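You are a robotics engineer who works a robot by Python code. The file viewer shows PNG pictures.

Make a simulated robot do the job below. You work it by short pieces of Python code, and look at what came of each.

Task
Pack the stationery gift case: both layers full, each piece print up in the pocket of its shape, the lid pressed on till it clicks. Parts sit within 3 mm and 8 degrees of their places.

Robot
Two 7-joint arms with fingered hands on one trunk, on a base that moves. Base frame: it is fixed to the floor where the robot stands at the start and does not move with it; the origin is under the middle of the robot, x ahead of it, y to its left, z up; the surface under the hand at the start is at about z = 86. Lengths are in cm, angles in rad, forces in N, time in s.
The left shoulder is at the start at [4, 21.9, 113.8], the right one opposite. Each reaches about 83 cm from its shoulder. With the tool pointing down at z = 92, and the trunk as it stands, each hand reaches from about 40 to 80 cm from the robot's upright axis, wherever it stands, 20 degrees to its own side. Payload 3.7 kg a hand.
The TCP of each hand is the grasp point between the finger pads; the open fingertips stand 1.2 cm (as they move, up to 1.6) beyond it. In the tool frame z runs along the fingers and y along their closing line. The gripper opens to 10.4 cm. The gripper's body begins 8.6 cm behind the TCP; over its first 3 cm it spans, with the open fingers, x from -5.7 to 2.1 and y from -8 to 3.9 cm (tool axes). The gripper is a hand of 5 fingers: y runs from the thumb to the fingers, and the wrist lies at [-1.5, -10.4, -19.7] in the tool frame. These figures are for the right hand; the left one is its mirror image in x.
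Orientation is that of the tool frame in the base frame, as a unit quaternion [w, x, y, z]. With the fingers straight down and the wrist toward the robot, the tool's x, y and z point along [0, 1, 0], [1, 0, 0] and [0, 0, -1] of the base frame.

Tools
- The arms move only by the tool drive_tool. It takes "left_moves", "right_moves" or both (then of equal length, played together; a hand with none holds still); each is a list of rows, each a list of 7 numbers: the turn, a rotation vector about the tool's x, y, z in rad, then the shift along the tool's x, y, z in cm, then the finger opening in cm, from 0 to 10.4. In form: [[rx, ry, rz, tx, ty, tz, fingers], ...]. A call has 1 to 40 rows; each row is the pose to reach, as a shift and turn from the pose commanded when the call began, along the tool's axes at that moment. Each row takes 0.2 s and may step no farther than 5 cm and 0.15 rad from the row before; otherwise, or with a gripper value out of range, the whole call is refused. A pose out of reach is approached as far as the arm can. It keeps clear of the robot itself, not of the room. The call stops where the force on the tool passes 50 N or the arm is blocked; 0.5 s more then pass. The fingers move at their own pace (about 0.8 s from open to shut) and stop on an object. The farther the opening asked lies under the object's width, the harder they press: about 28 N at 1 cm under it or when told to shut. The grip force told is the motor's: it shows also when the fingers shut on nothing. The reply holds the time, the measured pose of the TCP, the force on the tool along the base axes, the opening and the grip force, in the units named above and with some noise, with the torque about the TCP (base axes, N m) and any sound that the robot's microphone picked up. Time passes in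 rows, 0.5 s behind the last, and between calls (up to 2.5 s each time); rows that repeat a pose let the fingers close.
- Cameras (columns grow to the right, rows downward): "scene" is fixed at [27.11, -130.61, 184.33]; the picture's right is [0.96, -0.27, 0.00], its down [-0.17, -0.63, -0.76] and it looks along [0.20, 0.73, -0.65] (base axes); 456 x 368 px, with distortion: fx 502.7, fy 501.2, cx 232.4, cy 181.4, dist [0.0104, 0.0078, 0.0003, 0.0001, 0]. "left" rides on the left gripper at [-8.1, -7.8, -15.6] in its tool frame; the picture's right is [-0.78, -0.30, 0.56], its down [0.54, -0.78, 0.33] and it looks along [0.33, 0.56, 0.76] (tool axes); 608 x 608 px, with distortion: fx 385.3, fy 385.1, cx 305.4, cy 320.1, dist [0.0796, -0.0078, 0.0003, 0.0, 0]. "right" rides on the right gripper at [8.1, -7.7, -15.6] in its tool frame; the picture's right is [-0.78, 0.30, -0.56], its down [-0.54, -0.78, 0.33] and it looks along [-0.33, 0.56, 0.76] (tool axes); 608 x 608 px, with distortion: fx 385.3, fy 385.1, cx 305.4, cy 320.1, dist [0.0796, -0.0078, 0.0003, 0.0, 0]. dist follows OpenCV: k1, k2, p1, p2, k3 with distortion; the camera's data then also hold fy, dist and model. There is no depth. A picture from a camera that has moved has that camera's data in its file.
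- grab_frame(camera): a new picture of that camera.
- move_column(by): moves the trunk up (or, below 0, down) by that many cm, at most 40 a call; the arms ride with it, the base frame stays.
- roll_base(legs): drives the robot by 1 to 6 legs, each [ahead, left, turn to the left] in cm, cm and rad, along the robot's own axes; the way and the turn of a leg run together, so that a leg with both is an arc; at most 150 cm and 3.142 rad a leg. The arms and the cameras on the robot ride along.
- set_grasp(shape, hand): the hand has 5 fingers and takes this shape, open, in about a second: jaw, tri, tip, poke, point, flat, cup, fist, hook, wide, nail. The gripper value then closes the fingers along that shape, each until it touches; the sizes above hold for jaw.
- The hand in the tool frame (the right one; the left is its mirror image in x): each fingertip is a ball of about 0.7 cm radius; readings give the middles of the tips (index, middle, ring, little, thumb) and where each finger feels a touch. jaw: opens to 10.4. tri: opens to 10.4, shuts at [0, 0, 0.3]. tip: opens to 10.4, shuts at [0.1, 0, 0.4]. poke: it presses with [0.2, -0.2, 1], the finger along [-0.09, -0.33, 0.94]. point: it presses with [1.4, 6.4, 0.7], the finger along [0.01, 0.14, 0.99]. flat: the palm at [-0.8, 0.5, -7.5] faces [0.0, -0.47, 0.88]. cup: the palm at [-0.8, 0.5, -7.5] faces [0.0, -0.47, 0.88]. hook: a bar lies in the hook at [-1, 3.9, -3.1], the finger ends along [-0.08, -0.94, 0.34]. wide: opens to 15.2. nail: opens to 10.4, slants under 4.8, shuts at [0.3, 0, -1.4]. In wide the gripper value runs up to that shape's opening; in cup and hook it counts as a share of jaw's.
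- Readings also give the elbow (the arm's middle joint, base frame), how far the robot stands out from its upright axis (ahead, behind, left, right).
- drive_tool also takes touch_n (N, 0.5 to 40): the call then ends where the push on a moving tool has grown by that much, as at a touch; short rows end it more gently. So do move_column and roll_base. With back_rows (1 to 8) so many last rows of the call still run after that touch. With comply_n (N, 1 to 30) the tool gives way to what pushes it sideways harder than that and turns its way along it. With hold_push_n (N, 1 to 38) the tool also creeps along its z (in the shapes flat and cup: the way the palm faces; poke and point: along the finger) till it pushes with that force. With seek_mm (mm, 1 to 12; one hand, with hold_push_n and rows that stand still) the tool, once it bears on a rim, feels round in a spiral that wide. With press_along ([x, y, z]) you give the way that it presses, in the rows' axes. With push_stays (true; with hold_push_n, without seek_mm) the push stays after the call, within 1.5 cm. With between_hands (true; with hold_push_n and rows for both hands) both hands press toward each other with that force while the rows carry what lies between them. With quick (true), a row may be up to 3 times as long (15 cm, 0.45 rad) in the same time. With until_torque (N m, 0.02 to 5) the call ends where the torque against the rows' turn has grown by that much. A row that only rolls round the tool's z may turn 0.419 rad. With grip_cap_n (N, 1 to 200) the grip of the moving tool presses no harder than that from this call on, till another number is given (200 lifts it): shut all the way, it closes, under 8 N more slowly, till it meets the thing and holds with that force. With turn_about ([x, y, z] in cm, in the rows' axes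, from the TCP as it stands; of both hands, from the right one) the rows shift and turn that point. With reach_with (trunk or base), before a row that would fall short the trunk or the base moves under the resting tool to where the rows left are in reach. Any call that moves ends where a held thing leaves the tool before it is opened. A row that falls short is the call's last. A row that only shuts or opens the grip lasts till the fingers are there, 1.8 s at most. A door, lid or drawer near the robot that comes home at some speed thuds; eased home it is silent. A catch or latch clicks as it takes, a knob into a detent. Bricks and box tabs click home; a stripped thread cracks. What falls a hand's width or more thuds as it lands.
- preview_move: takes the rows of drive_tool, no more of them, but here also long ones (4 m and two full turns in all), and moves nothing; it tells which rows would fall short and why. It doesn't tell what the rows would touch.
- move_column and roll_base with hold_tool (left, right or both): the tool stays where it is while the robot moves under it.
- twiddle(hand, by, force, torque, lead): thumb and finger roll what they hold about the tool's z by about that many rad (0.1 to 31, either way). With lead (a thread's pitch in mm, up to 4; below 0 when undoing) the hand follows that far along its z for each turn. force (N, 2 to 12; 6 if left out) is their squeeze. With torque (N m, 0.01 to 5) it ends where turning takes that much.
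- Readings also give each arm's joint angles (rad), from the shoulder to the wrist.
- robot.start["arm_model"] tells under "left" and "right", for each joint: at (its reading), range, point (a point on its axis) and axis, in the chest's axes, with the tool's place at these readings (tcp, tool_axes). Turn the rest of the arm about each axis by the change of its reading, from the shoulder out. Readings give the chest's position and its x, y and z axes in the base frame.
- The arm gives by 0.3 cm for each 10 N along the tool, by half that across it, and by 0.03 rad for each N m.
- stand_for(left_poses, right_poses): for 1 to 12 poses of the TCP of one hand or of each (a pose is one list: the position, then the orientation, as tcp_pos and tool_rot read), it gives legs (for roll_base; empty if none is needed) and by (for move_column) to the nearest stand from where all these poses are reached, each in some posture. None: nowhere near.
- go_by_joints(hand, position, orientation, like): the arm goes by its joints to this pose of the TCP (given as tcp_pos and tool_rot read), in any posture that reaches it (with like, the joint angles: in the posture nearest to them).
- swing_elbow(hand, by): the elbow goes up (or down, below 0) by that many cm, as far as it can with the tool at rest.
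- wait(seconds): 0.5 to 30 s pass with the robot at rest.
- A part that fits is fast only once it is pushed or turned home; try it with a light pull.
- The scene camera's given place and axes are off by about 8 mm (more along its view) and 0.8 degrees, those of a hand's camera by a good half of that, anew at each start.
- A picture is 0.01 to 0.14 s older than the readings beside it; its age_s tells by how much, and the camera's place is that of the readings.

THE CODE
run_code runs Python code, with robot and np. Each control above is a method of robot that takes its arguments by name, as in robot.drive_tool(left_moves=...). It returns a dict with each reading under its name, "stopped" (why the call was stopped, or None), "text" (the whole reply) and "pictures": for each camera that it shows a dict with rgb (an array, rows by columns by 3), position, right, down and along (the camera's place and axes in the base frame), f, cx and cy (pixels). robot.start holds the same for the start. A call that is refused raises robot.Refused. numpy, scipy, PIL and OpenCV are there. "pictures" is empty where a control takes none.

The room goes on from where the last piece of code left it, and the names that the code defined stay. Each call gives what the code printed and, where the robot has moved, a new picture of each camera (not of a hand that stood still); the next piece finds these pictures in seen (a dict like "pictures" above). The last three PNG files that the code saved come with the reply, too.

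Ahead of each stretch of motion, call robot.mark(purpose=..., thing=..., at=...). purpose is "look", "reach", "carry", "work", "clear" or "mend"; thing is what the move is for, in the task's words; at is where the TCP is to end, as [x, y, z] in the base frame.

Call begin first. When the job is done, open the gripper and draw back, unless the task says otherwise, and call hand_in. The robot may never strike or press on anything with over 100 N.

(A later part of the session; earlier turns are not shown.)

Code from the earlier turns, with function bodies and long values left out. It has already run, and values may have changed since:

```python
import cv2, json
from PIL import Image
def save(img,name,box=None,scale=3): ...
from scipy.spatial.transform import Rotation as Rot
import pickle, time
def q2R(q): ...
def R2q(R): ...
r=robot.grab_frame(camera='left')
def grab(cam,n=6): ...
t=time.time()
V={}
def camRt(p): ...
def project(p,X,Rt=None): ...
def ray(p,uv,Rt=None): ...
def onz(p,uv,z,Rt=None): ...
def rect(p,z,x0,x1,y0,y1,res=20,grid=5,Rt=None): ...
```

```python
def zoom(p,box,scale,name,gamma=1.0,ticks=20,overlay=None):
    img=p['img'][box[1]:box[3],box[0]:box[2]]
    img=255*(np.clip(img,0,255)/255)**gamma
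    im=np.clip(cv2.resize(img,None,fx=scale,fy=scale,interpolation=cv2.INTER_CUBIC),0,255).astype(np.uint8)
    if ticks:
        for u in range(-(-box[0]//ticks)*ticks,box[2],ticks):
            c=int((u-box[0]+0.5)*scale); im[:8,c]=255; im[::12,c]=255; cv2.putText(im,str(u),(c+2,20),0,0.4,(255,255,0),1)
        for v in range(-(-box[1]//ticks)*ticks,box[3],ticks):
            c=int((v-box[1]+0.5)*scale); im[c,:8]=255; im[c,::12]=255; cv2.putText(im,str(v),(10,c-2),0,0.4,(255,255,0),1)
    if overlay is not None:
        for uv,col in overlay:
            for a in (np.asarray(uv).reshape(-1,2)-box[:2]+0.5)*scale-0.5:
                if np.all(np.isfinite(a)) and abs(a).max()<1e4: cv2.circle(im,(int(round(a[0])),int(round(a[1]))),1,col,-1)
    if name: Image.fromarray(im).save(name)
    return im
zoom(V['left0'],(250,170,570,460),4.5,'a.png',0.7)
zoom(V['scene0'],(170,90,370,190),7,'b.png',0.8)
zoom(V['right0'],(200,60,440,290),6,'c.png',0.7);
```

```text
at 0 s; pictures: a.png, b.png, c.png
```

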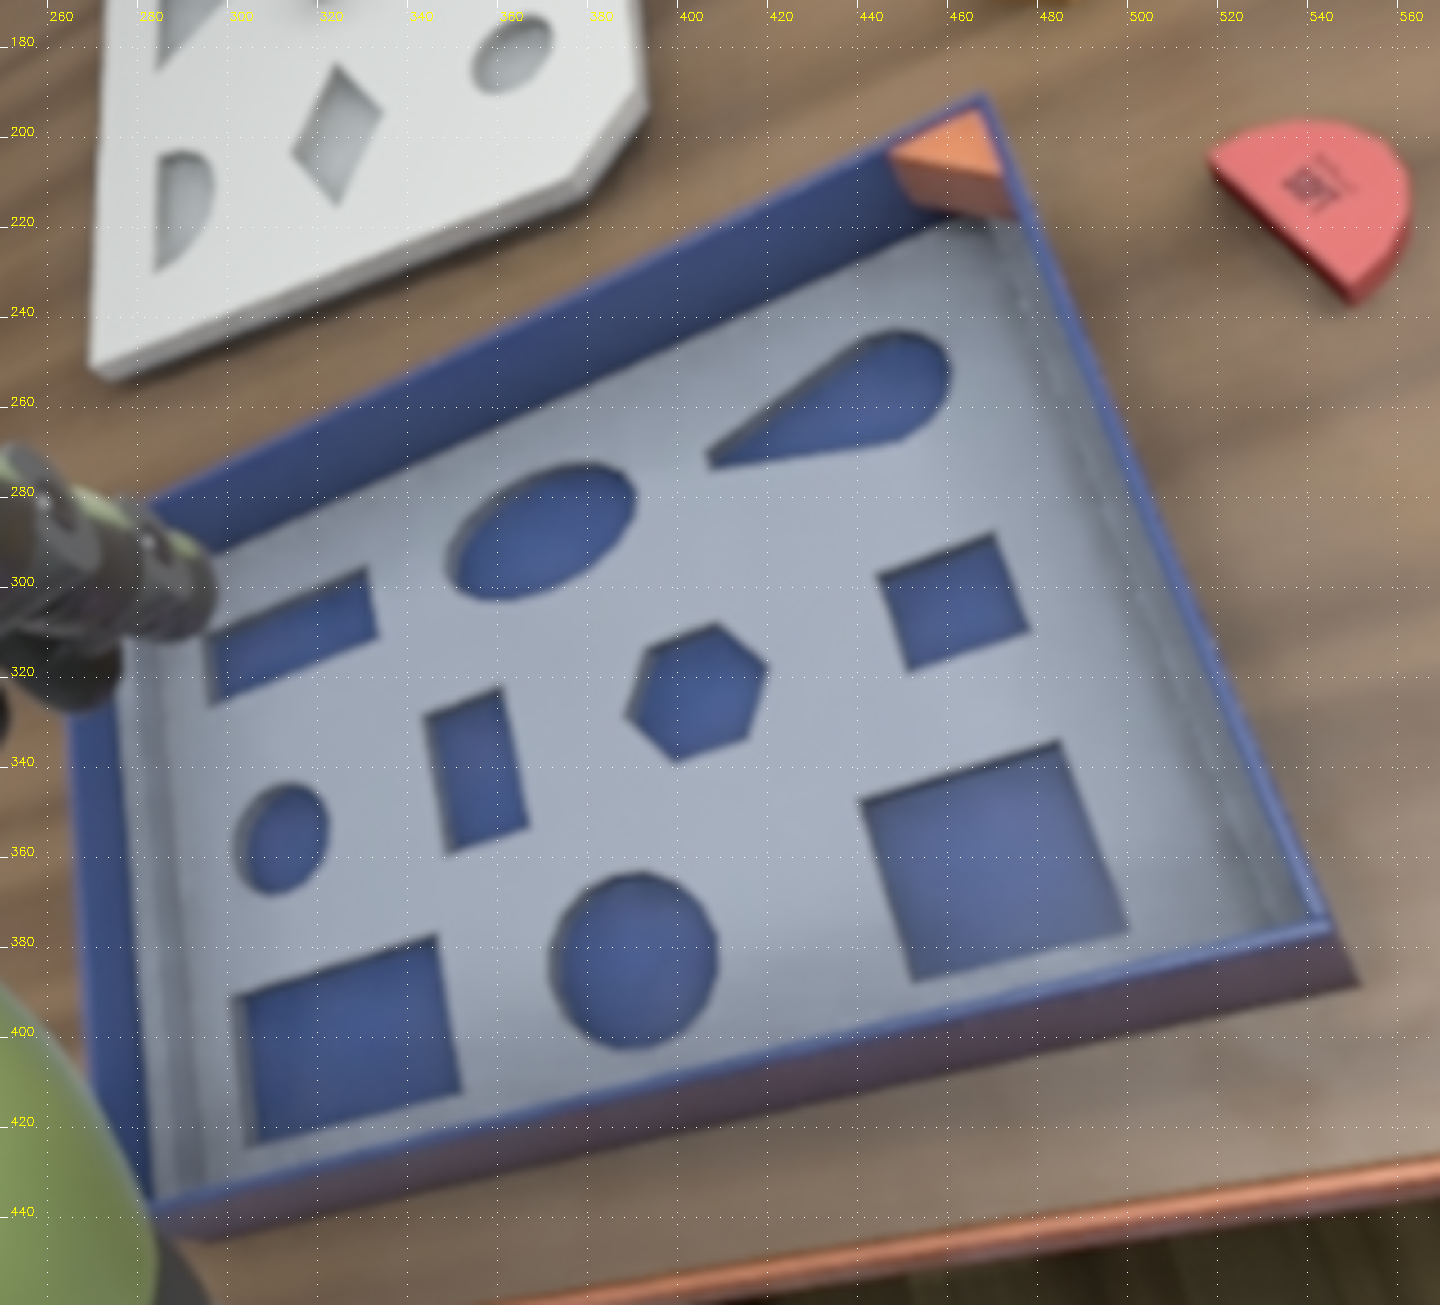

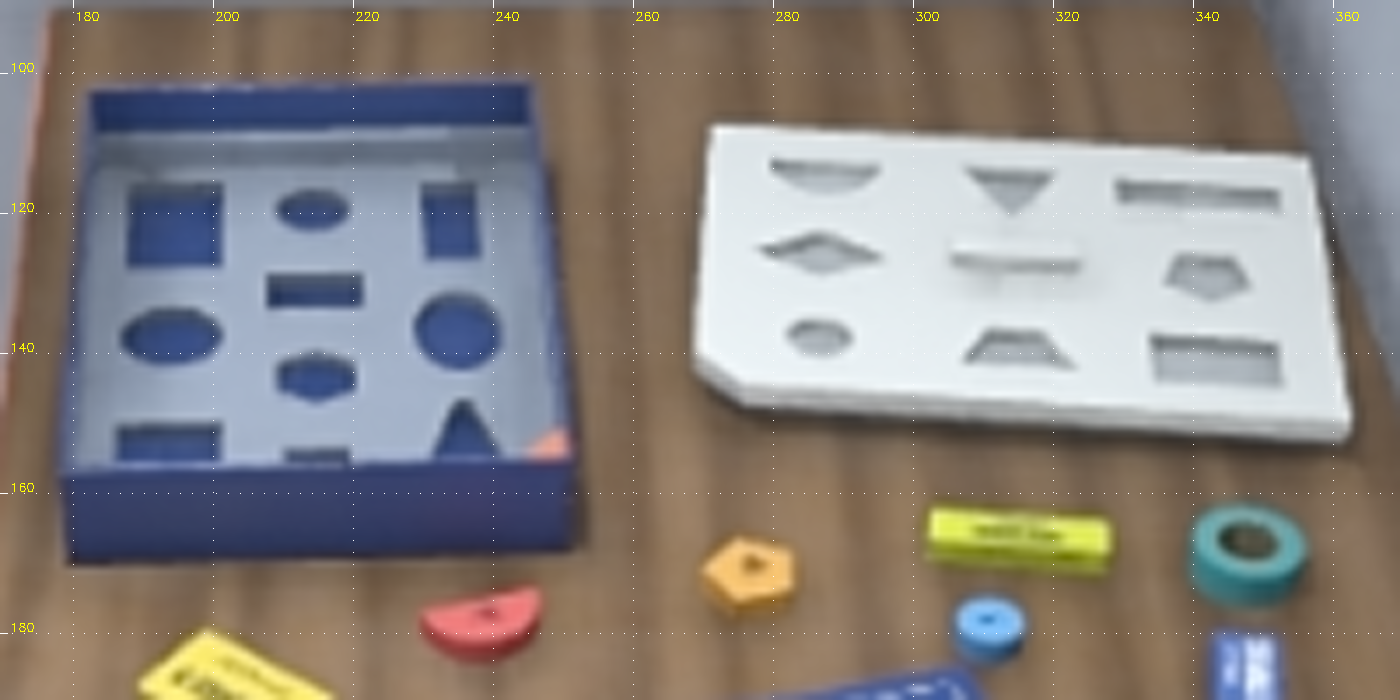

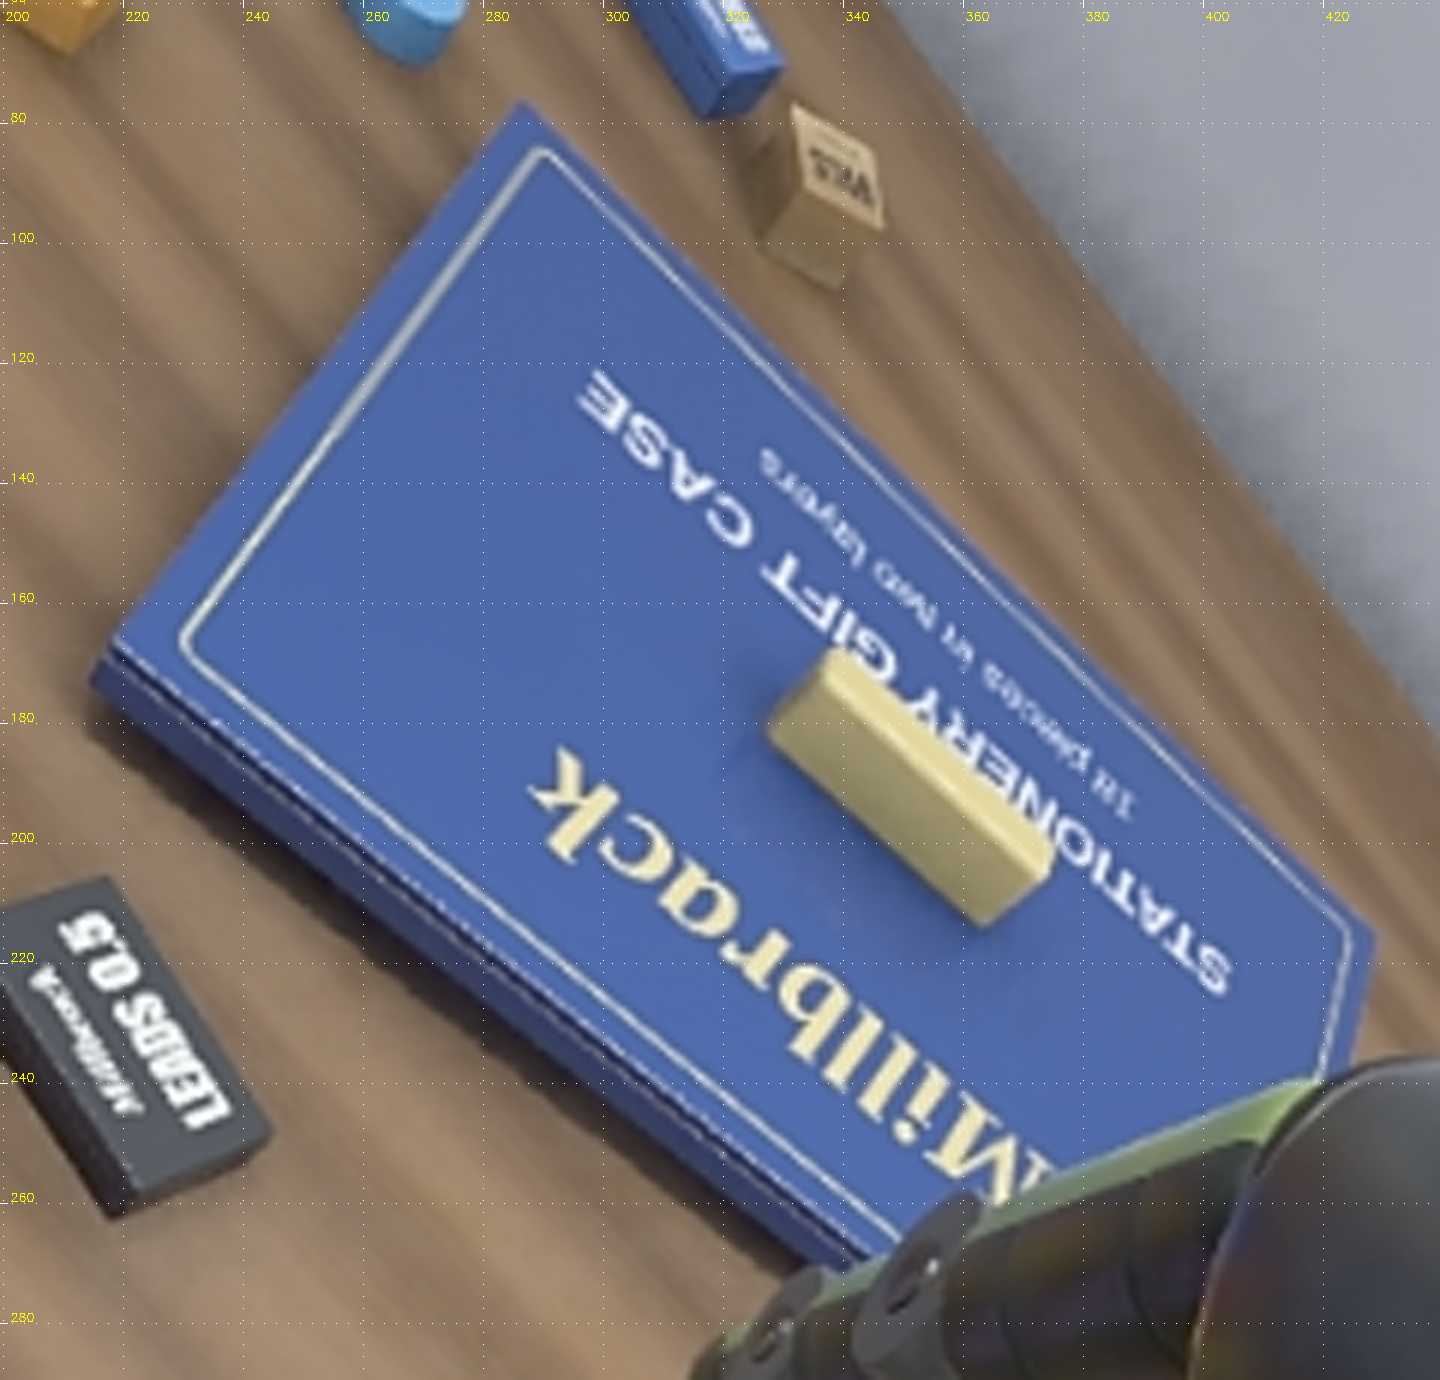

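```python
import os
print(os.cpu_count())
from scipy.ndimage import map_coordinates, gaussian_filter
import scipy.sparse as sp, scipy.sparse.linalg as spl
def verts(shape,d):
    if shape=='rect': a,b=d[0]/2,d[1]/2; return np.array([[a,-b],[a,b],[-a,b],[-a,-b]])
    if shape=='circ': t=np.arange(24)*2*np.pi/24; return d[0]/2*1.004*np.c_[np.cos(t),np.sin(t)]
    if shape=='oval': t=np.arange(28)*2*np.pi/28; return 1.003*np.c_[d[0]/2*np.cos(t),d[1]/2*np.sin(t)]
    if shape in('hex','pent'):
        n=6 if shape=='hex' else 5; t=np.arange(n)*2*np.pi/n; return d[0]*np.c_[np.cos(t),np.sin(t)]   # vertex on +x
    if shape=='tri': return np.array([[2*d[1]/3,0],[-d[1]/3,d[0]/2],[-d[1]/3,-d[0]/2]])  # base, height; apex on +x
    if shape=='rhomb': return np.array([[d[0]/2,0],[0,d[1]/2],[-d[0]/2,0],[0,-d[1]/2]])
    if shape=='trap': return np.array([[d[2]/2,-d[1]/2],[d[2]/2,d[1]/2],[-d[2]/2,d[0]/2],[-d[2]/2,-d[0]/2]]) # long, short(+x), height
    if shape=='half':
        t=np.linspace(-np.pi/2,np.pi/2,13); return np.c_[d[1]*np.cos(t)-d[1]/2,d[0]/2*np.sin(t)]  # chord, height; round side +x
    if shape=='drop': # length, round dia, tip width; tip on +x ; origin mid-length
        L,D,w=d; c=-L/2+D/2; dd=np.hypot(L/2-c,w/2); a0=np.arctan2(w/2,L/2-c)+np.arccos(D/2/dd)
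        t=np.linspace(a0,2*np.pi-a0,13)
        return np.r_[[[L/2,-w/2],[L/2,w/2]],np.c_[c+D/2*np.cos(t),D/2*np.sin(t)]]
    if shape=='cut': a,b,c=d[0]/2,d[1]/2,d[2]; return np.array([[a,-b],[a,b],[-a,b],[-a,-b+c],[-a+c,-b]])
def R2(a): return np.array([[np.cos(a),-np.sin(a)],[np.sin(a),np.cos(a)]])
def Rz(a): return Rot.from_rotvec([0,0,a]).as_matrix()
P={}; PRI={}; OBJ={}
def setp(k,v,s): P[k]=float(v); PRI[k]=(float(v),s)
def addobj(name,shape,dims,x,y,yawdeg,h,kind='solid',parent=None,zkey=None,bottom=True,dimof=None):
    o=dict(name=name,shape=shape,kind=kind,parent=parent,bottom=bottom)
    setp(name+'.x',x,2); setp(name+'.y',y,2); setp(name+'.a',np.radians(yawdeg),0.3 if shape!='circ' else 1e-4)
    o['dk']=[(dimof or name)+'.d%d'%i for i in range(len(dims))]
    if not dimof:
        for k,v in zip(o['dk'],dims): setp(k,v,0.5)
    o['hk']=zkey or name+'.h'
    if o['hk'] not in P: setp(o['hk'],h,0.7)
    OBJ[name]=o; return o
def okeys(o):
    n=o['name']; k=[n+'.x',n+'.y',n+'.a',o['hk'],'zt']+o['dk']
    if o['parent']: k+=[o['parent']+s for s in('.x','.y','.a')]
    if o.get('z0k'): k+=[o['z0k']]
    return k
def opose(o,P_=None):
    P_=P_ or P; n=o['name']; c=np.array([P_[n+'.x'],P_[n+'.y']]); a=P_[n+'.a']
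    if o['parent']:
        q=o['parent']; c=R2(P_[q+'.a'])@c+[P_[q+'.x'],P_[q+'.y']]; a+=P_[q+'.a']
    return c,a
def ogeom(o,P_=None):
    P_=P_ or P; c,a=opose(o,P_)
    v=verts(o['shape'],[P_[k] for k in o['dk']])@R2(a).T+c
    z0=P_['zt']+(P_[o['z0k']] if o.get('z0k') else 0)
    return v,z0,z0+P_[o['hk']]
def opts(o,spec,P_=None):
    v,z0,z1=ogeom(o,P_); i=spec[:,0].astype(int); j=(i+1)%len(v); t=spec[:,1:2]
    return np.c_[v[i]*(1-t)+v[j]*t,z0+(z1-z0)*spec[:,2]]
CK=['rx','ry','rz','tx','ty','tz']
for c,sr,st in(('scene',0.014,0.8),('left',0.006,0.35),('right',0.006,0.35)):
    for k in CK: setp(c+'.'+k,0,sr if k[0]=='r' else st)
def addview(name,p,sr=0.0015,st=0.06):
    V[name]=p; p['name']=name; p['nom']=camRt(p); p.setdefault('mask',None)
    for k in CK: setp(name+'.v'+k,0,sr if k[0]=='r' else st)
    p['sm']=gaussian_filter(p['img'],(0.6,0.6,0)); p['Rt']=vRt(p)
def vkeys(p): return [p['cam']+'.'+k for k in CK]+[p['name']+'.v'+k for k in CK]
def vRt(p,P_=None):
    P_=P_ or P; R,t=p['nom']; e=np.array([P_[k] for k in vkeys(p)]); e=e[:6]+e[6:]
    return R@Rot.from_rotvec(e[:3]).as_matrix(), t+R@e[3:]
setp('zt',86,0.5)
for n in ['scene0','left0','right0']: addview(n,V[n])
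addobj('crayons','rect',[6.9,5.0],48.7,-26.2,-54,1.4)
addobj('leads','rect',[5.3,3.2],48.5,-37.3,-115,1.4)
addobj('tri','tri',[4.3,4.0],41.3,-35.3,12,1.3)
addobj('drop','drop',[6.6,3.4,0.6],40.0,-43.3,3,1.4)
addobj('ink','oval',[6.0,4.0],43.0,-53.8,-95,1.6)
addobj('clips','rect',[6.3,2.6],36.3,-53.5,-102,1.9)
addobj('half','half',[5.3,2.6],60,-24.2,-90,1.3)
addobj('pent','pent',[2.15],71.6,-24.2,14,1.3)
addobj('blue','circ',[2.7],79.9,-30,0,1.4)
addobj('high','rect',[7.6,1.8],83.3,-25,-22,1.4)
addobj('tape','circ',[4.4],91.6,-28.8,0,2.0)
addobj('staples','rect',[4.3,2.3],88.8,-36,-110,2.0)
addobj('stamp','rect',[2.8,2.8],86.2,-40.8,30,2.6)
addobj('rhomb','rhomb',[5.8,3.4],33.9,-60.4,-10,1.3)
addobj('hex','hex',[2.0],43.3,-66.2,-10+90,2.0)
addobj('trap','trap',[5,2.6,2.8],52.0,-68.2,-104,1.3)
addobj('sharp','circ',[3.3],62.4,-71.3,0,1.6)
addobj('notes','rect',[5,5],73,-74.2,-24,2.0)
PIECES=list(OBJ)
addobj('lid','rect',[22.6,31],66.5,-49,-1,2.2,bottom=False)
addobj('case','rect',[21.6,30],55.3,-4,-13.5,5.6)
addobj('tray','cut',[29,20.8,2.2],91,-9.3,-21,2.0,bottom=False)
P['scene.rx']=0.0
def overlay(p,objs=None):
    out=[]
    for n in objs or OBJ:
        o=OBJ[n]; v,z0,z1=ogeom(o)
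        for z,col in(((z1,(255,0,255)),(z0,(0,255,255))) if o['kind']=='solid' and o['bottom'] else ((z1,(255,0,255)),)):
            pts=np.concatenate([np.linspace(v[i],v[(i+1)%len(v)],max(2,int(np.linalg.norm(v[i]-v[(i+1)%len(v)])/0.25))) for i in range(len(v))])
            X=np.c_[pts,np.full(len(pts),z)]; R,t=vRt(p); Y=(X-t)@R; ok=(Y[:,2]>1)&(np.hypot(Y[:,0],Y[:,1])<1.3*Y[:,2])
            if ok.any(): out.append((project(p,X[ok],(R,t)),col))
    return out
# rough hand clicks for a first alignment (scene, left, right pixels)
clicks={
'caseFR':dict(scene0=(251,155),left0=(468.5,190),right0=(153.5,0.5)),
'caseNR':dict(scene0=(178,156.3),left0=(546,375)),
'caseNL':dict(scene0=(182.3,102.5),left0=(282,438)),
'caseFRb':dict(scene0=(251.5,168),right0=(143.5,46)),
'lidFL':dict(scene0=(308,185.3),left0=(532.5,61.5),right0=(286.5,76)),
'lidNL':dict(scene0=(231.5,198.8),right0=(218,166)),
'lidFR':dict(scene0=(353,266),right0=(429,216)),
'tray1':dict(scene0=(271,107.5),left0=(269,251)),
'tray2':dict(scene0=(356.5,112),left0=(275.5,120.5)),
'tray3':dict(scene0=(362.7,149),left0=(380,55)),
'pk1':dict(scene0=(188,116),left0=(304,424.5)),
'pk2':dict(scene0=(201.3,127.7),left0=(346.5,377)),
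'pk3':dict(scene0=(238,126.5),left0=(331,295.5)),
'blue':dict(scene0=(311,178.3),left0=(491.5,82.5),right0=(268.7,54.5)),
'pent':dict(scene0=(277,170.3),left0=(484.5,151),right0=(207.5,44.5)),
'half':dict(scene0=(239.3,177.3),left0=(541.5,211),right0=(160,87.5)),
'cray':dict(scene0=(199.5,179.5),right0=(160,147)),
'tri':dict(scene0=(193.5,212),right0=(180,248.5)),
'drop':dict(scene0=(198,234.3),right0=(245,298.3)),
'ink':dict(scene0=(207,266.3),right0=(322,352)),
'clips':dict(scene0=(172.8,258.7),right0=(284,376)),
}
from scipy.optimize import least_squares
ck=[c+'.'+k for c in('scene','left','right') for k in CK]; nm=list(clicks)
X0=np.array([onz(V[k],v,87.5)[0] for n in nm for k,v in list(clicks[n].items())[-1:]])
def f(x):
    P_=dict(P); P_.update(zip(ck,x[:18])); X=x[18:].reshape(-1,3); r=[x[i]/PRI[k][1] for i,k in enumerate(ck)]
    Rt={k:vRt(V[k],P_) for k in['scene0','left0','right0']}
    for n,Xi in zip(nm,X):
        for k,uv in clicks[n].items(): r+=list((project(V[k],Xi,Rt[k])-uv)/0.5)
    return np.array(r)
s=least_squares(f,np.r_[np.zeros(18),X0.ravel()],loss='soft_l1')
print(s.x[:18].reshape(3,6)); print(np.sqrt(np.mean(s.fun[18:]**2))*0.5)
for n,Xi in zip(nm,s.x[18:].reshape(-1,3)): print(n,Xi)
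P.update(zip(ck,s.x[:18]))
for k in V: V[k]['Rt']=vRt(V[k])
```

```text
2
[[-0.007  0.006 -0.001  0.25   0.689  0.242]
 [ 0.003 -0.    -0.003 -0.152  0.062 -0.171]
 [-0.006 -0.    -0.001  0.014  0.004  0.104]]
0.9230476331638493
caseFR [ 64.691 -19.915  91.46 ]
caseNR [ 43.722 -14.89   91.487]
caseNL [49.747 11.339 92.805]
caseFRb [ 64.851 -19.987  86.212]
lidFL [ 77.271 -33.926  88.531]
lidNL [ 54.859 -33.518  88.515]
lidFR [ 76.491 -64.352  88.639]
tray1 [80.25   6.85  88.773]
tray2 [107.256  -3.687  88.808]
tray3 [ 99.62  -23.331  88.769]
pk1 [51.975 11.056 87.489]
pk2 [54.701  3.273 87.323]
pk3 [66.643  0.738 87.361]
blue [ 79.927 -30.37   87.474]
pent [ 71.171 -24.568  87.748]
half [ 59.794 -24.31   87.511]
cray [ 46.87  -29.397  93.727]
tri [ 43.596 -35.101  87.498]
drop [ 43.075 -43.13   87.294]
ink [ 42.842 -53.997  87.251]
clips [ 37.332 -50.316  87.899]
at 0 s; pictures: none, as the robot has not moved
```

```python
def inpoly(v,q):
    e=np.roll(v,-1,0)-v; d=q[:,None,:]-v[None]
    return np.all(e[None,:,0]*d[...,1]-e[None,:,1]*d[...,0]>0,1)
def occluded(X,c,o):
    # is the segment X->camera blocked by the convex prism o
    v,z0,z1=ogeom(o); e=np.roll(v,-1,0)-v; n=np.c_[e[:,1],-e[:,0],0*e[:,0]]; n/=np.linalg.norm(n,axis=1)[:,None]
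    b=(n[:,:2]*v).sum(1)+0.12; n=np.r_[n,[[0,0,1],[0,0,-1]]]; b=np.r_[b,z1+0.1,-z0]
    D=c-X; num=b[None]-X@n.T; den=D@n.T
    with np.errstate(divide='ignore',invalid='ignore'): t=num/den
    lo=np.where(den<0,t,-1e9).max(1); hi=np.where(den>0,t,1e9).min(1)
    return (np.maximum(lo,0)<np.minimum(hi,1))
def handmask(p):
    return p['mask']
def specs(o,p,step=2.5):
    R,c=vRt(p); v,z0,z1=ogeom(o); n=len(v); out=[]
    cen=np.r_[v.mean(0),z1]; Y=(cen-c)@R
    if Y[2]<3 or np.hypot(Y[0],Y[1])>1.6*Y[2]+15: return np.zeros((0,4))
    e=np.roll(v,-1,0)-v; nor=np.c_[e[:,1],-e[:,0]]; nor/=np.linalg.norm(nor,axis=1)[:,None]
    uv=project(p,np.c_[v,np.full(n,z1)],(R,c)); uvb=project(p,np.c_[v,np.full(n,z0)],(R,c))
    front=((c[:2]-v)*nor).sum(1)>0
    big=o['name'] in('lid','case','tray')
    for i in range(n):
        j=(i+1)%n; ed=uv[j]-uv[i]; L=np.linalg.norm(ed); 
        if L>2000 or L<1e-3: continue
        m=max(1,int(L/(step*(3 if big else 1)))); ts=(np.arange(m)+0.5)/m
        if n<=6 or L>14: ts=ts[(ts*L>1.5)&((1-ts)*L>1.5)]
        dv=(uvb[i]+uvb[j]-uv[i]-uv[j])/2; wid=abs(ed[0]*dv[1]-ed[1]*dv[0])/L   # side face width in px
        if o['kind']=='solid':
            if front[i] and wid<2.5: continue
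            for t in ts:
                out.append((i,t,1,wid if front[i] else 99))
                if front[i] and o['bottom']: out.append((i,t,0,wid))
        else:
            for t in ts: out.append((i,t,1,99 if front[i] else -wid))
    return np.array(out).reshape(-1,4)
def measure(o,p,rng=3.0,minc=5,others=None):
    s=specs(o,p)
    if not len(s): return None
    Rt=vRt(p); X=opts(o,s); s2=s.copy(); s2[:,1]+=0.01
    uv=project(p,X,Rt); tg=project(p,opts(o,s2),Rt)-uv; tg/=np.linalg.norm(tg,axis=1)[:,None]; nr=np.c_[-tg[:,1],tg[:,0]]
    H,W=p['img'].shape[:2]; Y=(X-Rt[1])@Rt[0]
    ok=(uv[:,0]>4)&(uv[:,0]<W-5)&(uv[:,1]>4)&(uv[:,1]<H-5)&(Y[:,2]>2)&(np.hypot(Y[:,0],Y[:,1])<1.3*Y[:,2])
    if p['mask'] is not None: ok&=~p['mask'][np.clip(uv[:,1],0,H-1).astype(int),np.clip(uv[:,0],0,W-1).astype(int)]
    for n in (others if others is not None else p.get('objs',OBJ)):
        q=OBJ[n]
        if q is o or q['kind']!='solid' or n==o['parent'] or q['parent']==o['name']: continue
        if n in('case',) and inpoly(ogeom(q)[0],X[:1,:2])[0]: continue
        ok&=~occluded(X,Rt[1],q)
    if o['name']!='case' and 'case' in OBJ and inpoly(ogeom(OBJ['case'])[0],X[:1,:2])[0]:
        v,z0,z1=ogeom(OBJ['case']); t=np.clip((z1-X[:,2])/(Rt[1][2]-X[:,2]),0,1); cc=v.mean(0)
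        ok&=inpoly(cc+(v-cc)*0.955,(X+(Rt[1]-X)*t[:,None])[:,:2])
    if ok.sum()<3: return None
    s,uv,tg,nr=s[ok],uv[ok],tg[ok],nr[ok]
    off=np.arange(-rng-1,rng+1.01,0.25)
    prof=0
    for a in(-1,0,1):
        q=uv[:,None]+nr[:,None]*off[None,:,None]+tg[:,None]*a*0.8
        prof=prof+np.stack([map_coordinates(p['sm'][...,c],[q[...,1],q[...,0]],order=1,mode='nearest') for c in range(3)],-1)/3
    d=prof[:,4:]-prof[:,:-4]; oc=off[2:-2]
    g=np.linalg.norm(d,axis=2)
    lim=np.minimum(rng,np.maximum(1.2,np.abs(s[:,3])*0.5))
    sc=g*np.exp(-0.5*(oc[None]/(lim[:,None]*1.0))**2)
    pk=np.zeros_like(g,bool); pk[:,1:-1]=(g[:,1:-1]>=g[:,:-2])&(g[:,1:-1]>g[:,2:]); pk&=np.abs(oc[None])<=lim[:,None]
    sc=np.where(pk,sc,0); k=np.clip(sc.argmax(1),1,len(oc)-2); ar=np.arange(len(k))
    a,b,c=g[ar,k-1],g[ar,k],g[ar,k+1]; sub=np.clip(0.5*(a-c)/np.minimum(a-2*b+c,-1e-6),-1,1)
    m=oc[k]+0.25*sub; good=(sc[ar,k]>0)&(b>minc)
    if good.sum()<3: return None
    w=np.clip(b/20,0.3,1)*np.where(s[:,2]==0,0.6,1)
    return dict(o=o,p=p,s=s[good],uv=(uv+nr*m[:,None])[good],nr=nr[good],w=w[good])
def resid(m,P_):
    return ((project(m['p'],opts(m['o'],m['s'],P_),vRt(m['p'],P_))-m['uv'])*m['nr']).sum(1)
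EXTRA=[]   # (keys, fn(P)->residual array)
def solve(M,free,iters=4,sig=0.6,cov=False):
    free=list(dict.fromkeys(free)); idx={k:i for i,k in enumerate(free)}; n=len(free)
    for it in range(iters):
        Hs=np.zeros((n,n)); g=np.zeros(n)
        for m in M:
            ks=[k for k in dict.fromkeys(okeys(m['o'])+vkeys(m['p'])) if k in idx]
            if not ks: continue
            r=resid(m,P); J=np.zeros((len(r),len(ks)))
            for j,k in enumerate(ks):
                v=P[k]; P[k]=v+1e-5; J[:,j]=(resid(m,P)-r)/1e-5; P[k]=v
            w=(m['w']/sig)**2/(1+(r/0.7)**2)*m['p'].get('wt',1)*0.5
            ii=[idx[k] for k in ks]; Hs[np.ix_(ii,ii)]+=J.T@(J*w[:,None]); g[ii]+=J.T@(w*r)
        for keys,fn in EXTRA:
            ks=[k for k in keys if k in idx]
            if not ks: continue
            r=np.atleast_1d(fn(P)); J=np.zeros((len(r),len(ks)))
            for j,k in enumerate(ks):
                v=P[k]; P[k]=v+1e-5; J[:,j]=(np.atleast_1d(fn(P))-r)/1e-5; P[k]=v
            ii=[idx[k] for k in ks]; Hs[np.ix_(ii,ii)]+=J.T@J; g[ii]+=J.T@r
        for k,i in idx.items(): Hs[i,i]+=1/PRI[k][1]**2; g[i]+=(P[k]-PRI[k][0])/PRI[k][1]**2
        dx=-np.linalg.solve(Hs,g)
        for k,i in idx.items(): P[k]+=dx[i]
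    for p in V.values():
        if 'nom' in p: p['Rt']=vRt(p)
    if cov: return dict(zip(free,np.sqrt(np.diag(np.linalg.inv(Hs)))))
def meas_all(views,objs,rng):
    M=[measure(OBJ[n],V[k],rng*(0.6 if V[k]['cam']=='scene' else 1)) for k in views for n in objs if n in V[k].get('objs',OBJ)]
    return [m for m in M if m is not None]
def polymask(pts,shape=(608,608)):
    m=np.zeros(shape,np.uint8); cv2.fillPoly(m,[np.array(pts,np.int32)],1); return m>0
V['right0']['mask']=polymask([(308,280),(345,258),(415,232),(470,230),(608,290),(608,608),(230,608),(235,520),(325,430),(345,380),(410,340),(360,338),(312,312)])
V['left0']['mask']=polymask([(0,340),(140,242),(205,246),(290,280),(303,300),(295,318),(255,342),(215,345),(205,365),(260,390),(292,440),(380,520),(380,608),(0,608)])
# pockets
def local(parent,xy): return R2(-P[parent+'.a'])@(np.array(xy)-[P[parent+'.x'],P[parent+'.y']])
P['case.x'],P['case.y']=57.3,-2.6; PRI['case.x']=(57.3,2); PRI['case.y']=(-2.6,2)
P['tray.x'],P['tray.y']=89.8,-8.2; P['tray.h']=2.7;P['tray.d0']=29;P['tray.d1']=21.1
P['lid.x'],P['lid.y'],P['lid.h']=65.7,-49,2.5
def addpocket(name,shape,dims,xy,yawdeg,parent,zkey,z):
    l=local(parent,xy); return addobj('p_'+name,shape,dims,l[0],l[1],yawdeg,z,kind='pocket',parent=parent,zkey=zkey)
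for a in [('crayons','rect',[7.1,4.5],(53.2,7.2),90),('tape','circ',[4.7],(51.2,-1.5),0),('notes','rect',[4.8,4.8],(49.2,-10.1),0),
 ('sharp','circ',[3.6],(59.9,6.6),0),('staples','rect',[4.4,2.6],(58.3,0.1),0),('hex','hex',[2.05],(56.8,-6.3),90),('stamp','rect',[2.8,2.8],(55.2,-12.7),0),
 ('clips','rect',[6.5,2.6],(65.9,3.9),90),('ink','oval',[6.1,4.1],(63.9,-4.6),90),('drop','drop',[6.5,3.5,0.6],(61.9,-12.8),90)]:
    addpocket(*a,'case','ins.h',1.35)
pl=V['left0']
def L(u,v,z=88.75): return onz(pl,(u,v),z)[0,:2]
for a in [('half','half',[5.4,2.8],L(290.5,215.5),-90),('tri','tri',[4.6,4.0],L(291.5,171),-90),('high','rect',[7.6,2.0],L(292,133),0),
 ('rhomb','rhomb',[5.9,3.6],L(324.7,199.5),0),('pent','pent',[2.2],L(324,115),-90),('blue','circ',[2.9],L(363.5,182),0),('trap','trap',[5.2,2.7,2.9],L(361,133.5),90),('leads','rect',[5.6,3.3],L(359,94),0)]:
    addpocket(*a,'tray','tray.h',2.7)
zoom(V['left0'],(230,0,608,460),3,'a.png',0.8,0,overlay(V['left0']))
zoom(V['scene0'],(150,90,380,330),5,'b.png',0.9,0,overlay(V['scene0']))
zoom(V['right0'],(60,0,440,450),3,'c.png',0.8,0,overlay(V['right0']));
```

```text
at 0 s; pictures: a.png, b.png, c.png
```

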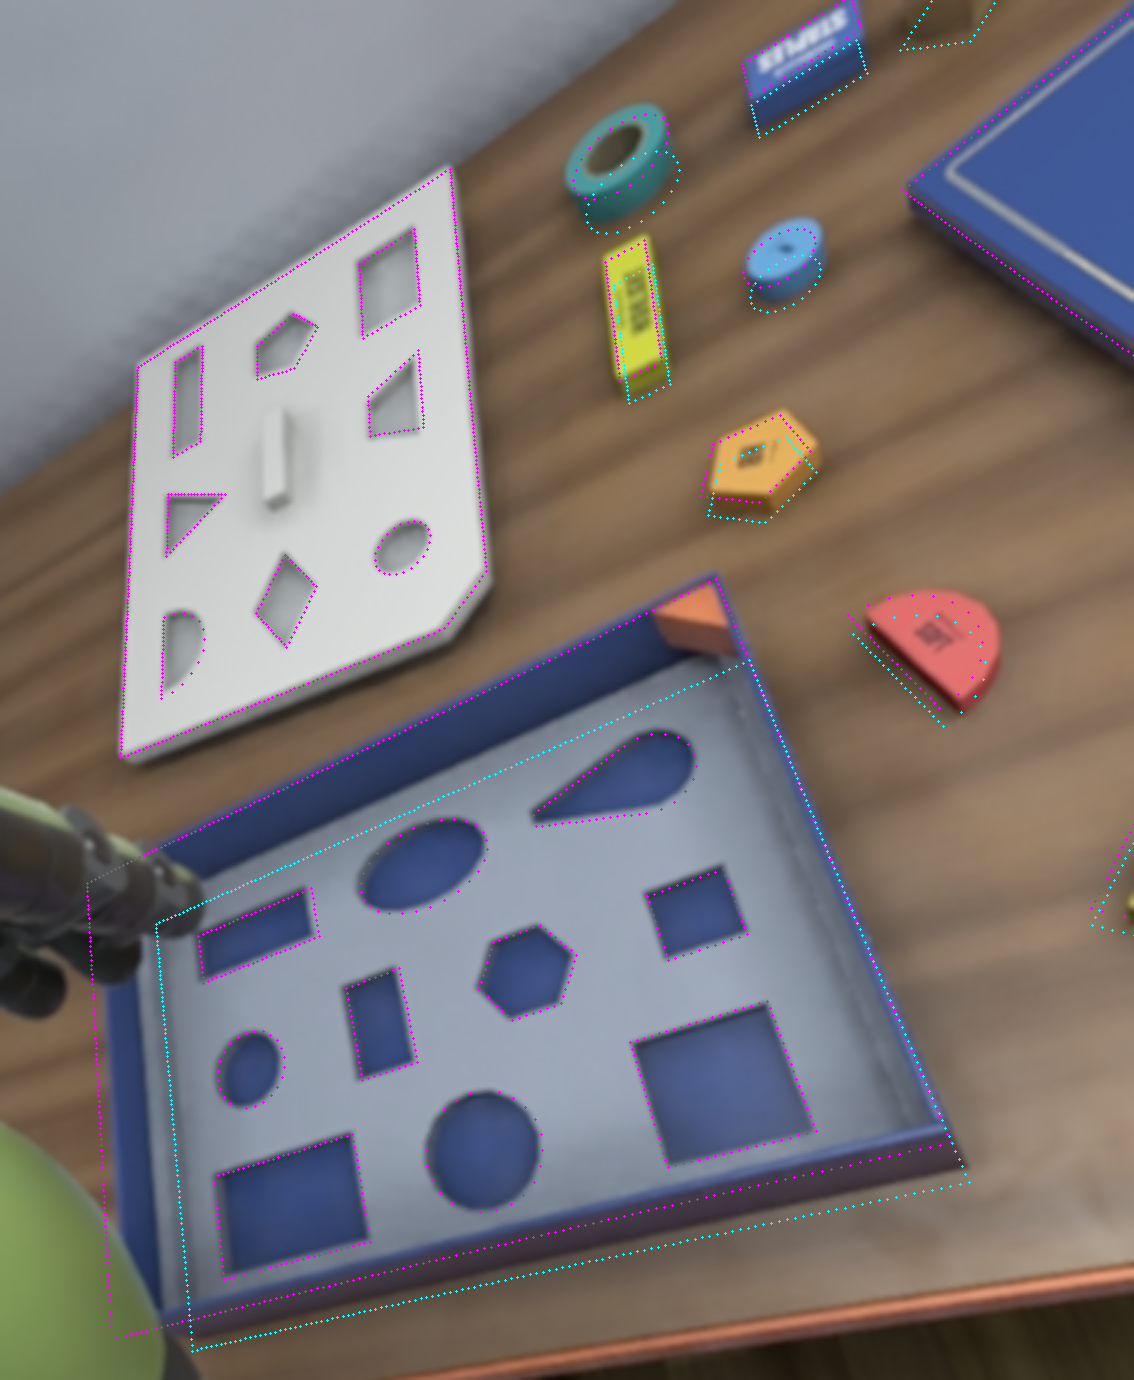

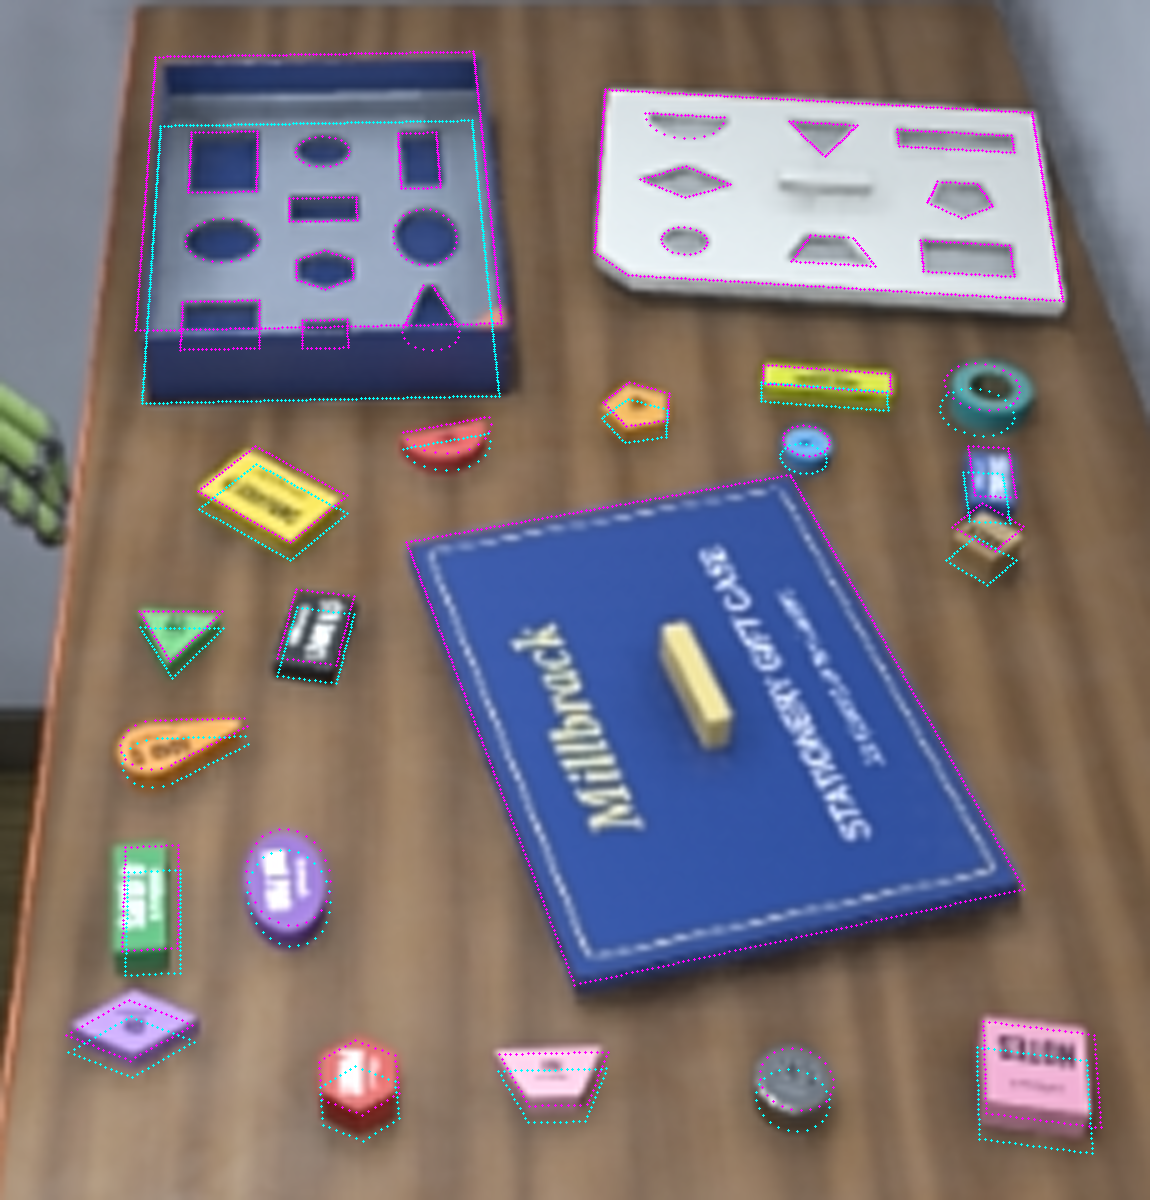

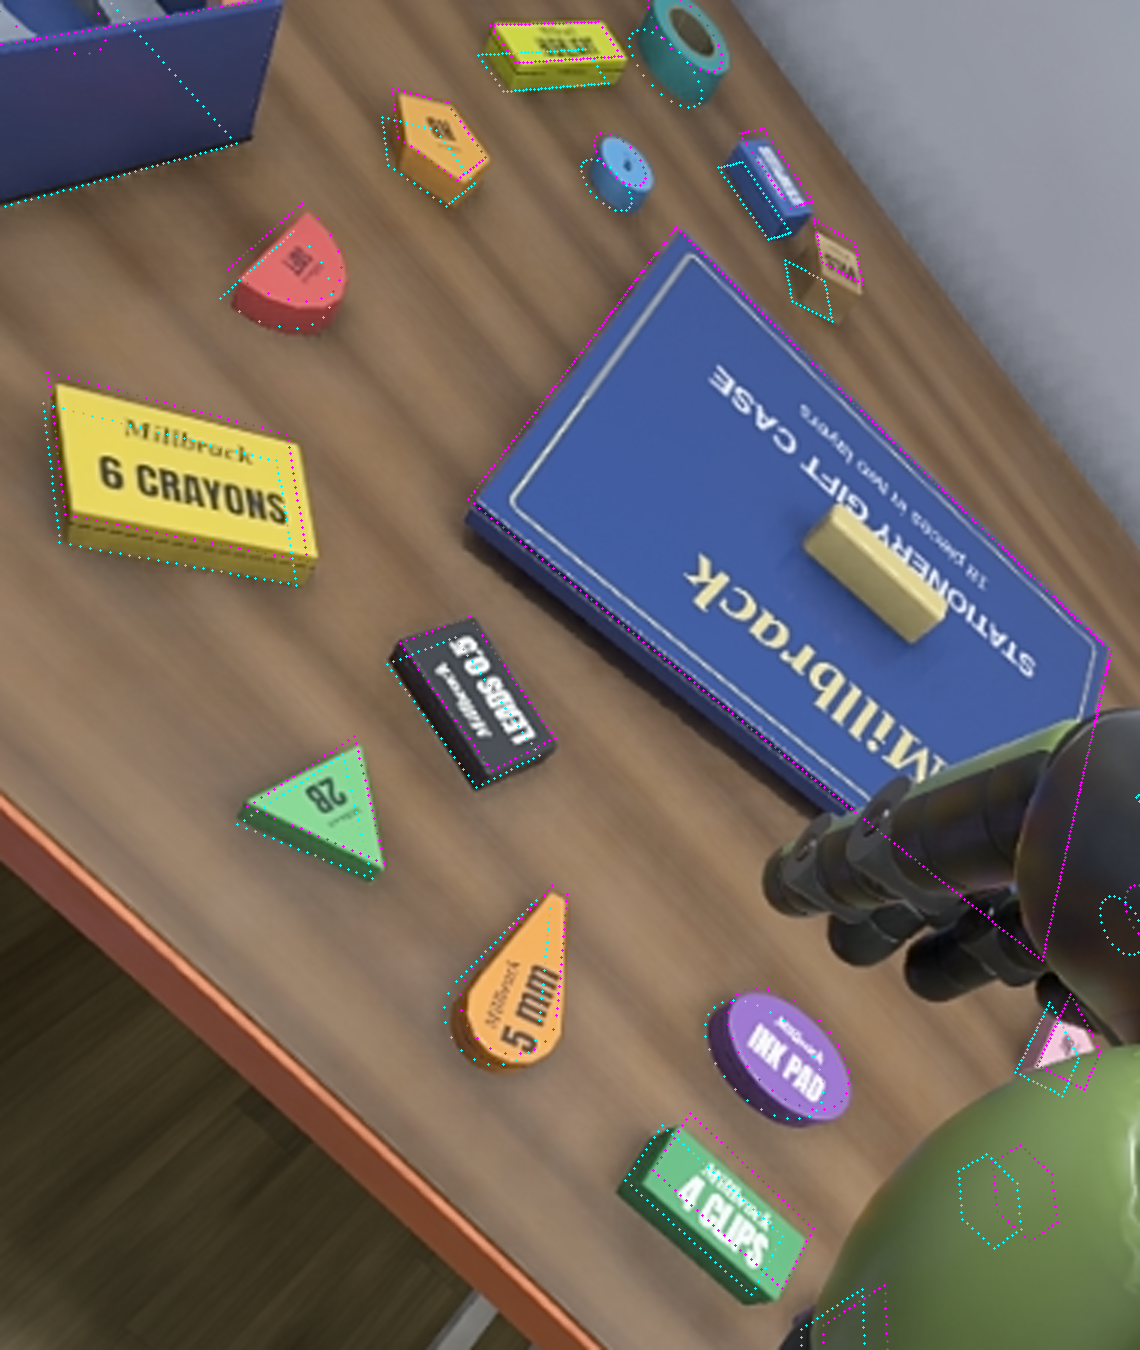

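```python
def gradimg(p):
    if 'gx' not in p:
        s=gaussian_filter(p['img'],(0.8,0.8,0)); p['gy'],p['gx']=np.gradient(s,axis=(0,1))
    return p['gx'],p['gy']
def coarse(name,views,rad=0.6,step=0.1,angs=(0,)):
    o=OBJ[name]; best=(-1,); x0,y0,a0=P[name+'.x'],P[name+'.y'],P[name+'.a']
    D=np.array([[a,b,0] for a in np.arange(-rad,rad+1e-6,step) for b in np.arange(-rad,rad+1e-6,step)])
    for da in angs:
        P[name+'.a']=a0+da; tot=np.zeros(len(D))
        for k in views:
            p=V[k]; s=specs(o,p)
            if len(s)<4: continue
            Rt=vRt(p); X=opts(o,s); s2=s.copy(); s2[:,1]+=0.01; uv=project(p,X,Rt); tg=project(p,opts(o,s2),Rt)-uv; tg/=np.linalg.norm(tg,axis=1)[:,None]
            H,W=p['img'].shape[:2]; ok=(uv[:,0]>4)&(uv[:,0]<W-5)&(uv[:,1]>4)&(uv[:,1]<H-5)
            if p['mask'] is not None: ok&=~p['mask'][np.clip(uv[:,1],0,H-1).astype(int),np.clip(uv[:,0],0,W-1).astype(int)]
            if ok.sum()<4: continue
            q=project(p,X[ok][None]+D[:,None],Rt); gx,gy=gradimg(p); g=0
            for c in range(3):
                g=g+(-tg[ok,1]*map_coordinates(gx[...,c],[q[...,1],q[...,0]],order=1)+tg[ok,0]*map_coordinates(gy[...,c],[q[...,1],q[...,0]],order=1))**2
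            tot+=np.sqrt(np.minimum(np.sqrt(g),25)).sum(1)/len(s)*np.sqrt(len(s))
        i=tot.argmax()
        if tot[i]>best[0]: best=(tot[i],D[i],da)
    P[name+'.a']=a0+best[2]; d=best[1][:2]
    if o['parent']: d=R2(-P[o['parent']+'.a'])@d
    P[name+'.x']=x0+d[0]; P[name+'.y']=y0+d[1]
    return best
POCK=[n for n in OBJ if n.startswith('p_')]
old={n:opose(OBJ[n]) for n in POCK}
P['case.x'],P['case.y'],P['case.d0'],P['case.d1'],P['case.h']=57.7,-3.15,21.5,29.3,5.5
for n in POCK:
    if OBJ[n]['parent']=='case': P[n+'.x'],P[n+'.y']=local('case',old[n][0]); PRI[n+'.x']=(P[n+'.x'],1);PRI[n+'.y']=(P[n+'.y'],1)
P['zt']=86.15
P['crayons.d1']=4.5
vs=['scene0','left0','right0']
for n in PIECES: print(n,coarse(n,vs,0.7,0.1,(-0.06,0,0.06)))
for n in POCK: PRI[n+'.a']=(PRI[n+'.a'][0],0.003)
allk=list(P)
for rng in (4,3,2.5,2,2):
    M=meas_all(vs,OBJ,rng); sd=solve(M,allk,3,cov=True)
def report(names):
    for n in names:
        o=OBJ[n]; print('%-10s x %.2f y %.2f a %.1f h %.2f dims'%(n,P[n+'.x'],P[n+'.y'],np.degrees(P[n+'.a']),P[o['hk']]),np.round([P[k] for k in o['dk']],2))
report(OBJ); print(P['zt'],sd['zt'],sd['case.x'],sd['case.y'])
for c in('scene','left','right'): print(c,np.array([P[c+'.'+k] for k in CK]))
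zoom(V['left0'],(230,0,608,460),3,'a.png',0.8,0,overlay(V['left0']))
zoom(V['scene0'],(150,90,380,330),5,'b.png',0.9,0,overlay(V['scene0']))
zoom(V['right0'],(60,0,440,450),3,'c.png',0.8,0,overlay(V['right0']));
```

```text
crayons (np.float64(78.6657362146251), array([-0.1, -0.4,  0. ]), 0)
leads (np.float64(50.04563984520169), array([-0.3, -0.1,  0. ]), -0.06)
tri (np.float64(53.294256420589015), array([-0.1, -0.1,  0. ]), -0.06)
drop (np.float64(57.3316858995795), array([-0.3, -0.2,  0. ]), 0.06)
ink (np.float64(63.8883808681538), array([-0.3, -0.1,  0. ]), -0.06)
clips (np.float64(62.02167061646057), array([-0.6,  0.3,  0. ]), 0)
half (np.float64(88.36530298426766), array([-0.3, -0.4,  0. ]), 0)
pent (np.float64(69.73697612218956), array([-0. , -0.2,  0. ]), 0.06)
blue (np.float64(80.4468599184386), array([ 0.1, -0.3,  0. ]), 0.06)
high (np.float64(75.85308869967268), array([ 0.3, -0.2,  0. ]), 0)
tape (np.float64(69.7383727913735), array([ 0.5, -0.1,  0. ]), -0.06)
staples (np.float64(62.27241540536251), array([-0.6, -0. ,  0. ]), -0.06)
stamp (np.float64(34.34168846073111), array([-0.7, -0.7,  0. ]), 0.06)
rhomb (np.float64(21.046815196710998), array([0.3, 0.7, 0. ]), 0)
hex (np.float64(14.829338834511221), array([-0., -0.,  0.]), -0.06)
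trap (np.float64(15.374721145091076), array([-0.3,  0.7,  0. ]), 0)
sharp (np.float64(23.6637891625439), array([-0.3, -0.1,  0. ]), -0.06)
notes (np.float64(24.22362814369481), array([0.1, 0.6, 0. ]), -0.06)
crayons    x 48.49 y -26.54 a -53.4 h 1.61 dims [6.98 4.4 ]
leads      x 48.17 y -37.20 a -117.8 h 1.29 dims [5.55 2.74]
tri        x 41.18 y -35.38 a 7.6 h 1.29 dims [4.41 3.82]
drop       x 39.75 y -43.45 a 7.3 h 1.45 dims [6.47 3.37 0.66]
ink        x 42.84 y -53.90 a -98.3 h 1.47 dims [6.16 3.95]
clips      x 35.80 y -53.26 a -100.7 h 1.85 dims [6.37 2.54]
half       x 59.81 y -24.51 a -88.3 h 1.24 dims [5.16 2.55]
pent       x 71.57 y -24.42 a 16.1 h 1.25 dims [2.1]
blue       x 80.09 y -30.24 a 0.0 h 1.27 dims [2.78]
high       x 83.61 y -25.06 a -22.1 h 1.25 dims [7.71 2.  ]
tape       x 92.43 y -28.86 a -0.0 h 1.77 dims [4.68]
staples    x 88.86 y -36.08 a -114.3 h 1.53 dims [4.38 2.33]
stamp      x 86.20 y -41.07 a 28.5 h 2.14 dims [2.88 2.83]
rhomb      x 34.15 y -59.97 a -11.5 h 1.33 dims [5.92 3.61]
hex        x 43.30 y -66.05 a 76.6 h 2.05 dims [1.94]
trap       x 52.08 y -67.86 a -102.6 h 1.32 dims [5.   2.6  2.55]
sharp      x 62.24 y -71.37 a 0.0 h 1.60 dims [3.42]
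notes      x 72.97 y -73.60 a -23.4 h 1.82 dims [4.99 4.63]
lid        x 65.74 y -48.93 a -0.7 h 2.56 dims [22.61 30.58]
case       x 57.66 y -3.03 a -13.6 h 5.60 dims [21.3  29.52]
tray       x 90.10 y -8.29 a -21.2 h 2.59 dims [29.18 21.36  2.55]
p_crayons  x -6.53 y 9.07 a 90.0 h 1.26 dims [7.1  4.52]
p_tape     x -6.53 y 0.15 a -0.0 h 1.26 dims [4.65]
p_notes    x -6.54 y -8.74 a -0.0 h 1.26 dims [4.73 4.74]
p_sharp    x 0.07 y 10.18 a -0.0 h 1.26 dims [3.54]
p_staples  x 0.05 y 3.50 a -0.0 h 1.26 dims [4.49 2.71]
p_hex      x 0.05 y -3.18 a 90.0 h 1.26 dims [2.06]
p_stamp    x 0.04 y -9.85 a -0.0 h 1.26 dims [2.91 2.92]
p_clips    x 6.65 y 9.07 a 90.0 h 1.26 dims [6.49 2.69]
p_ink      x 6.65 y 0.16 a 90.0 h 1.26 dims [6.2  4.02]
p_drop     x 6.64 y -8.38 a 90.0 h 1.26 dims [6.59 3.48 0.67]
p_half     x -8.95 y 6.52 a -90.0 h 2.59 dims [5.36 2.75]
p_tri      x 0.03 y 6.71 a -90.0 h 2.59 dims [4.74 4.06]
p_high     x 8.95 y 6.72 a 0.0 h 2.59 dims [7.72 2.11]
p_rhomb    x -8.98 y 0.11 a -0.0 h 2.59 dims [6.19 3.8 ]
p_pent     x 8.93 y 0.08 a -90.0 h 2.59 dims [2.17]
p_blue     x -8.99 y -6.49 a -0.0 h 2.59 dims [2.87]
p_trap     x -0.05 y -6.38 a 90.0 h 2.59 dims [5.19 2.51 2.78]
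p_leads    x 8.91 y -6.52 a -0.0 h 2.59 dims [5.73 3.55]
86.14111778015966 0.26969482882550927 0.263377670742298 0.27906102270981276
scene [-0.01   0.005  0.001  0.38   0.159 -0.187]
left [ 0.003 -0.003  0.001 -0.104  0.031 -0.123]
right [-0.003  0.002 -0.003 -0.096  0.034  0.192]
at 0 s; pictures: a.png, b.png, c.png
```

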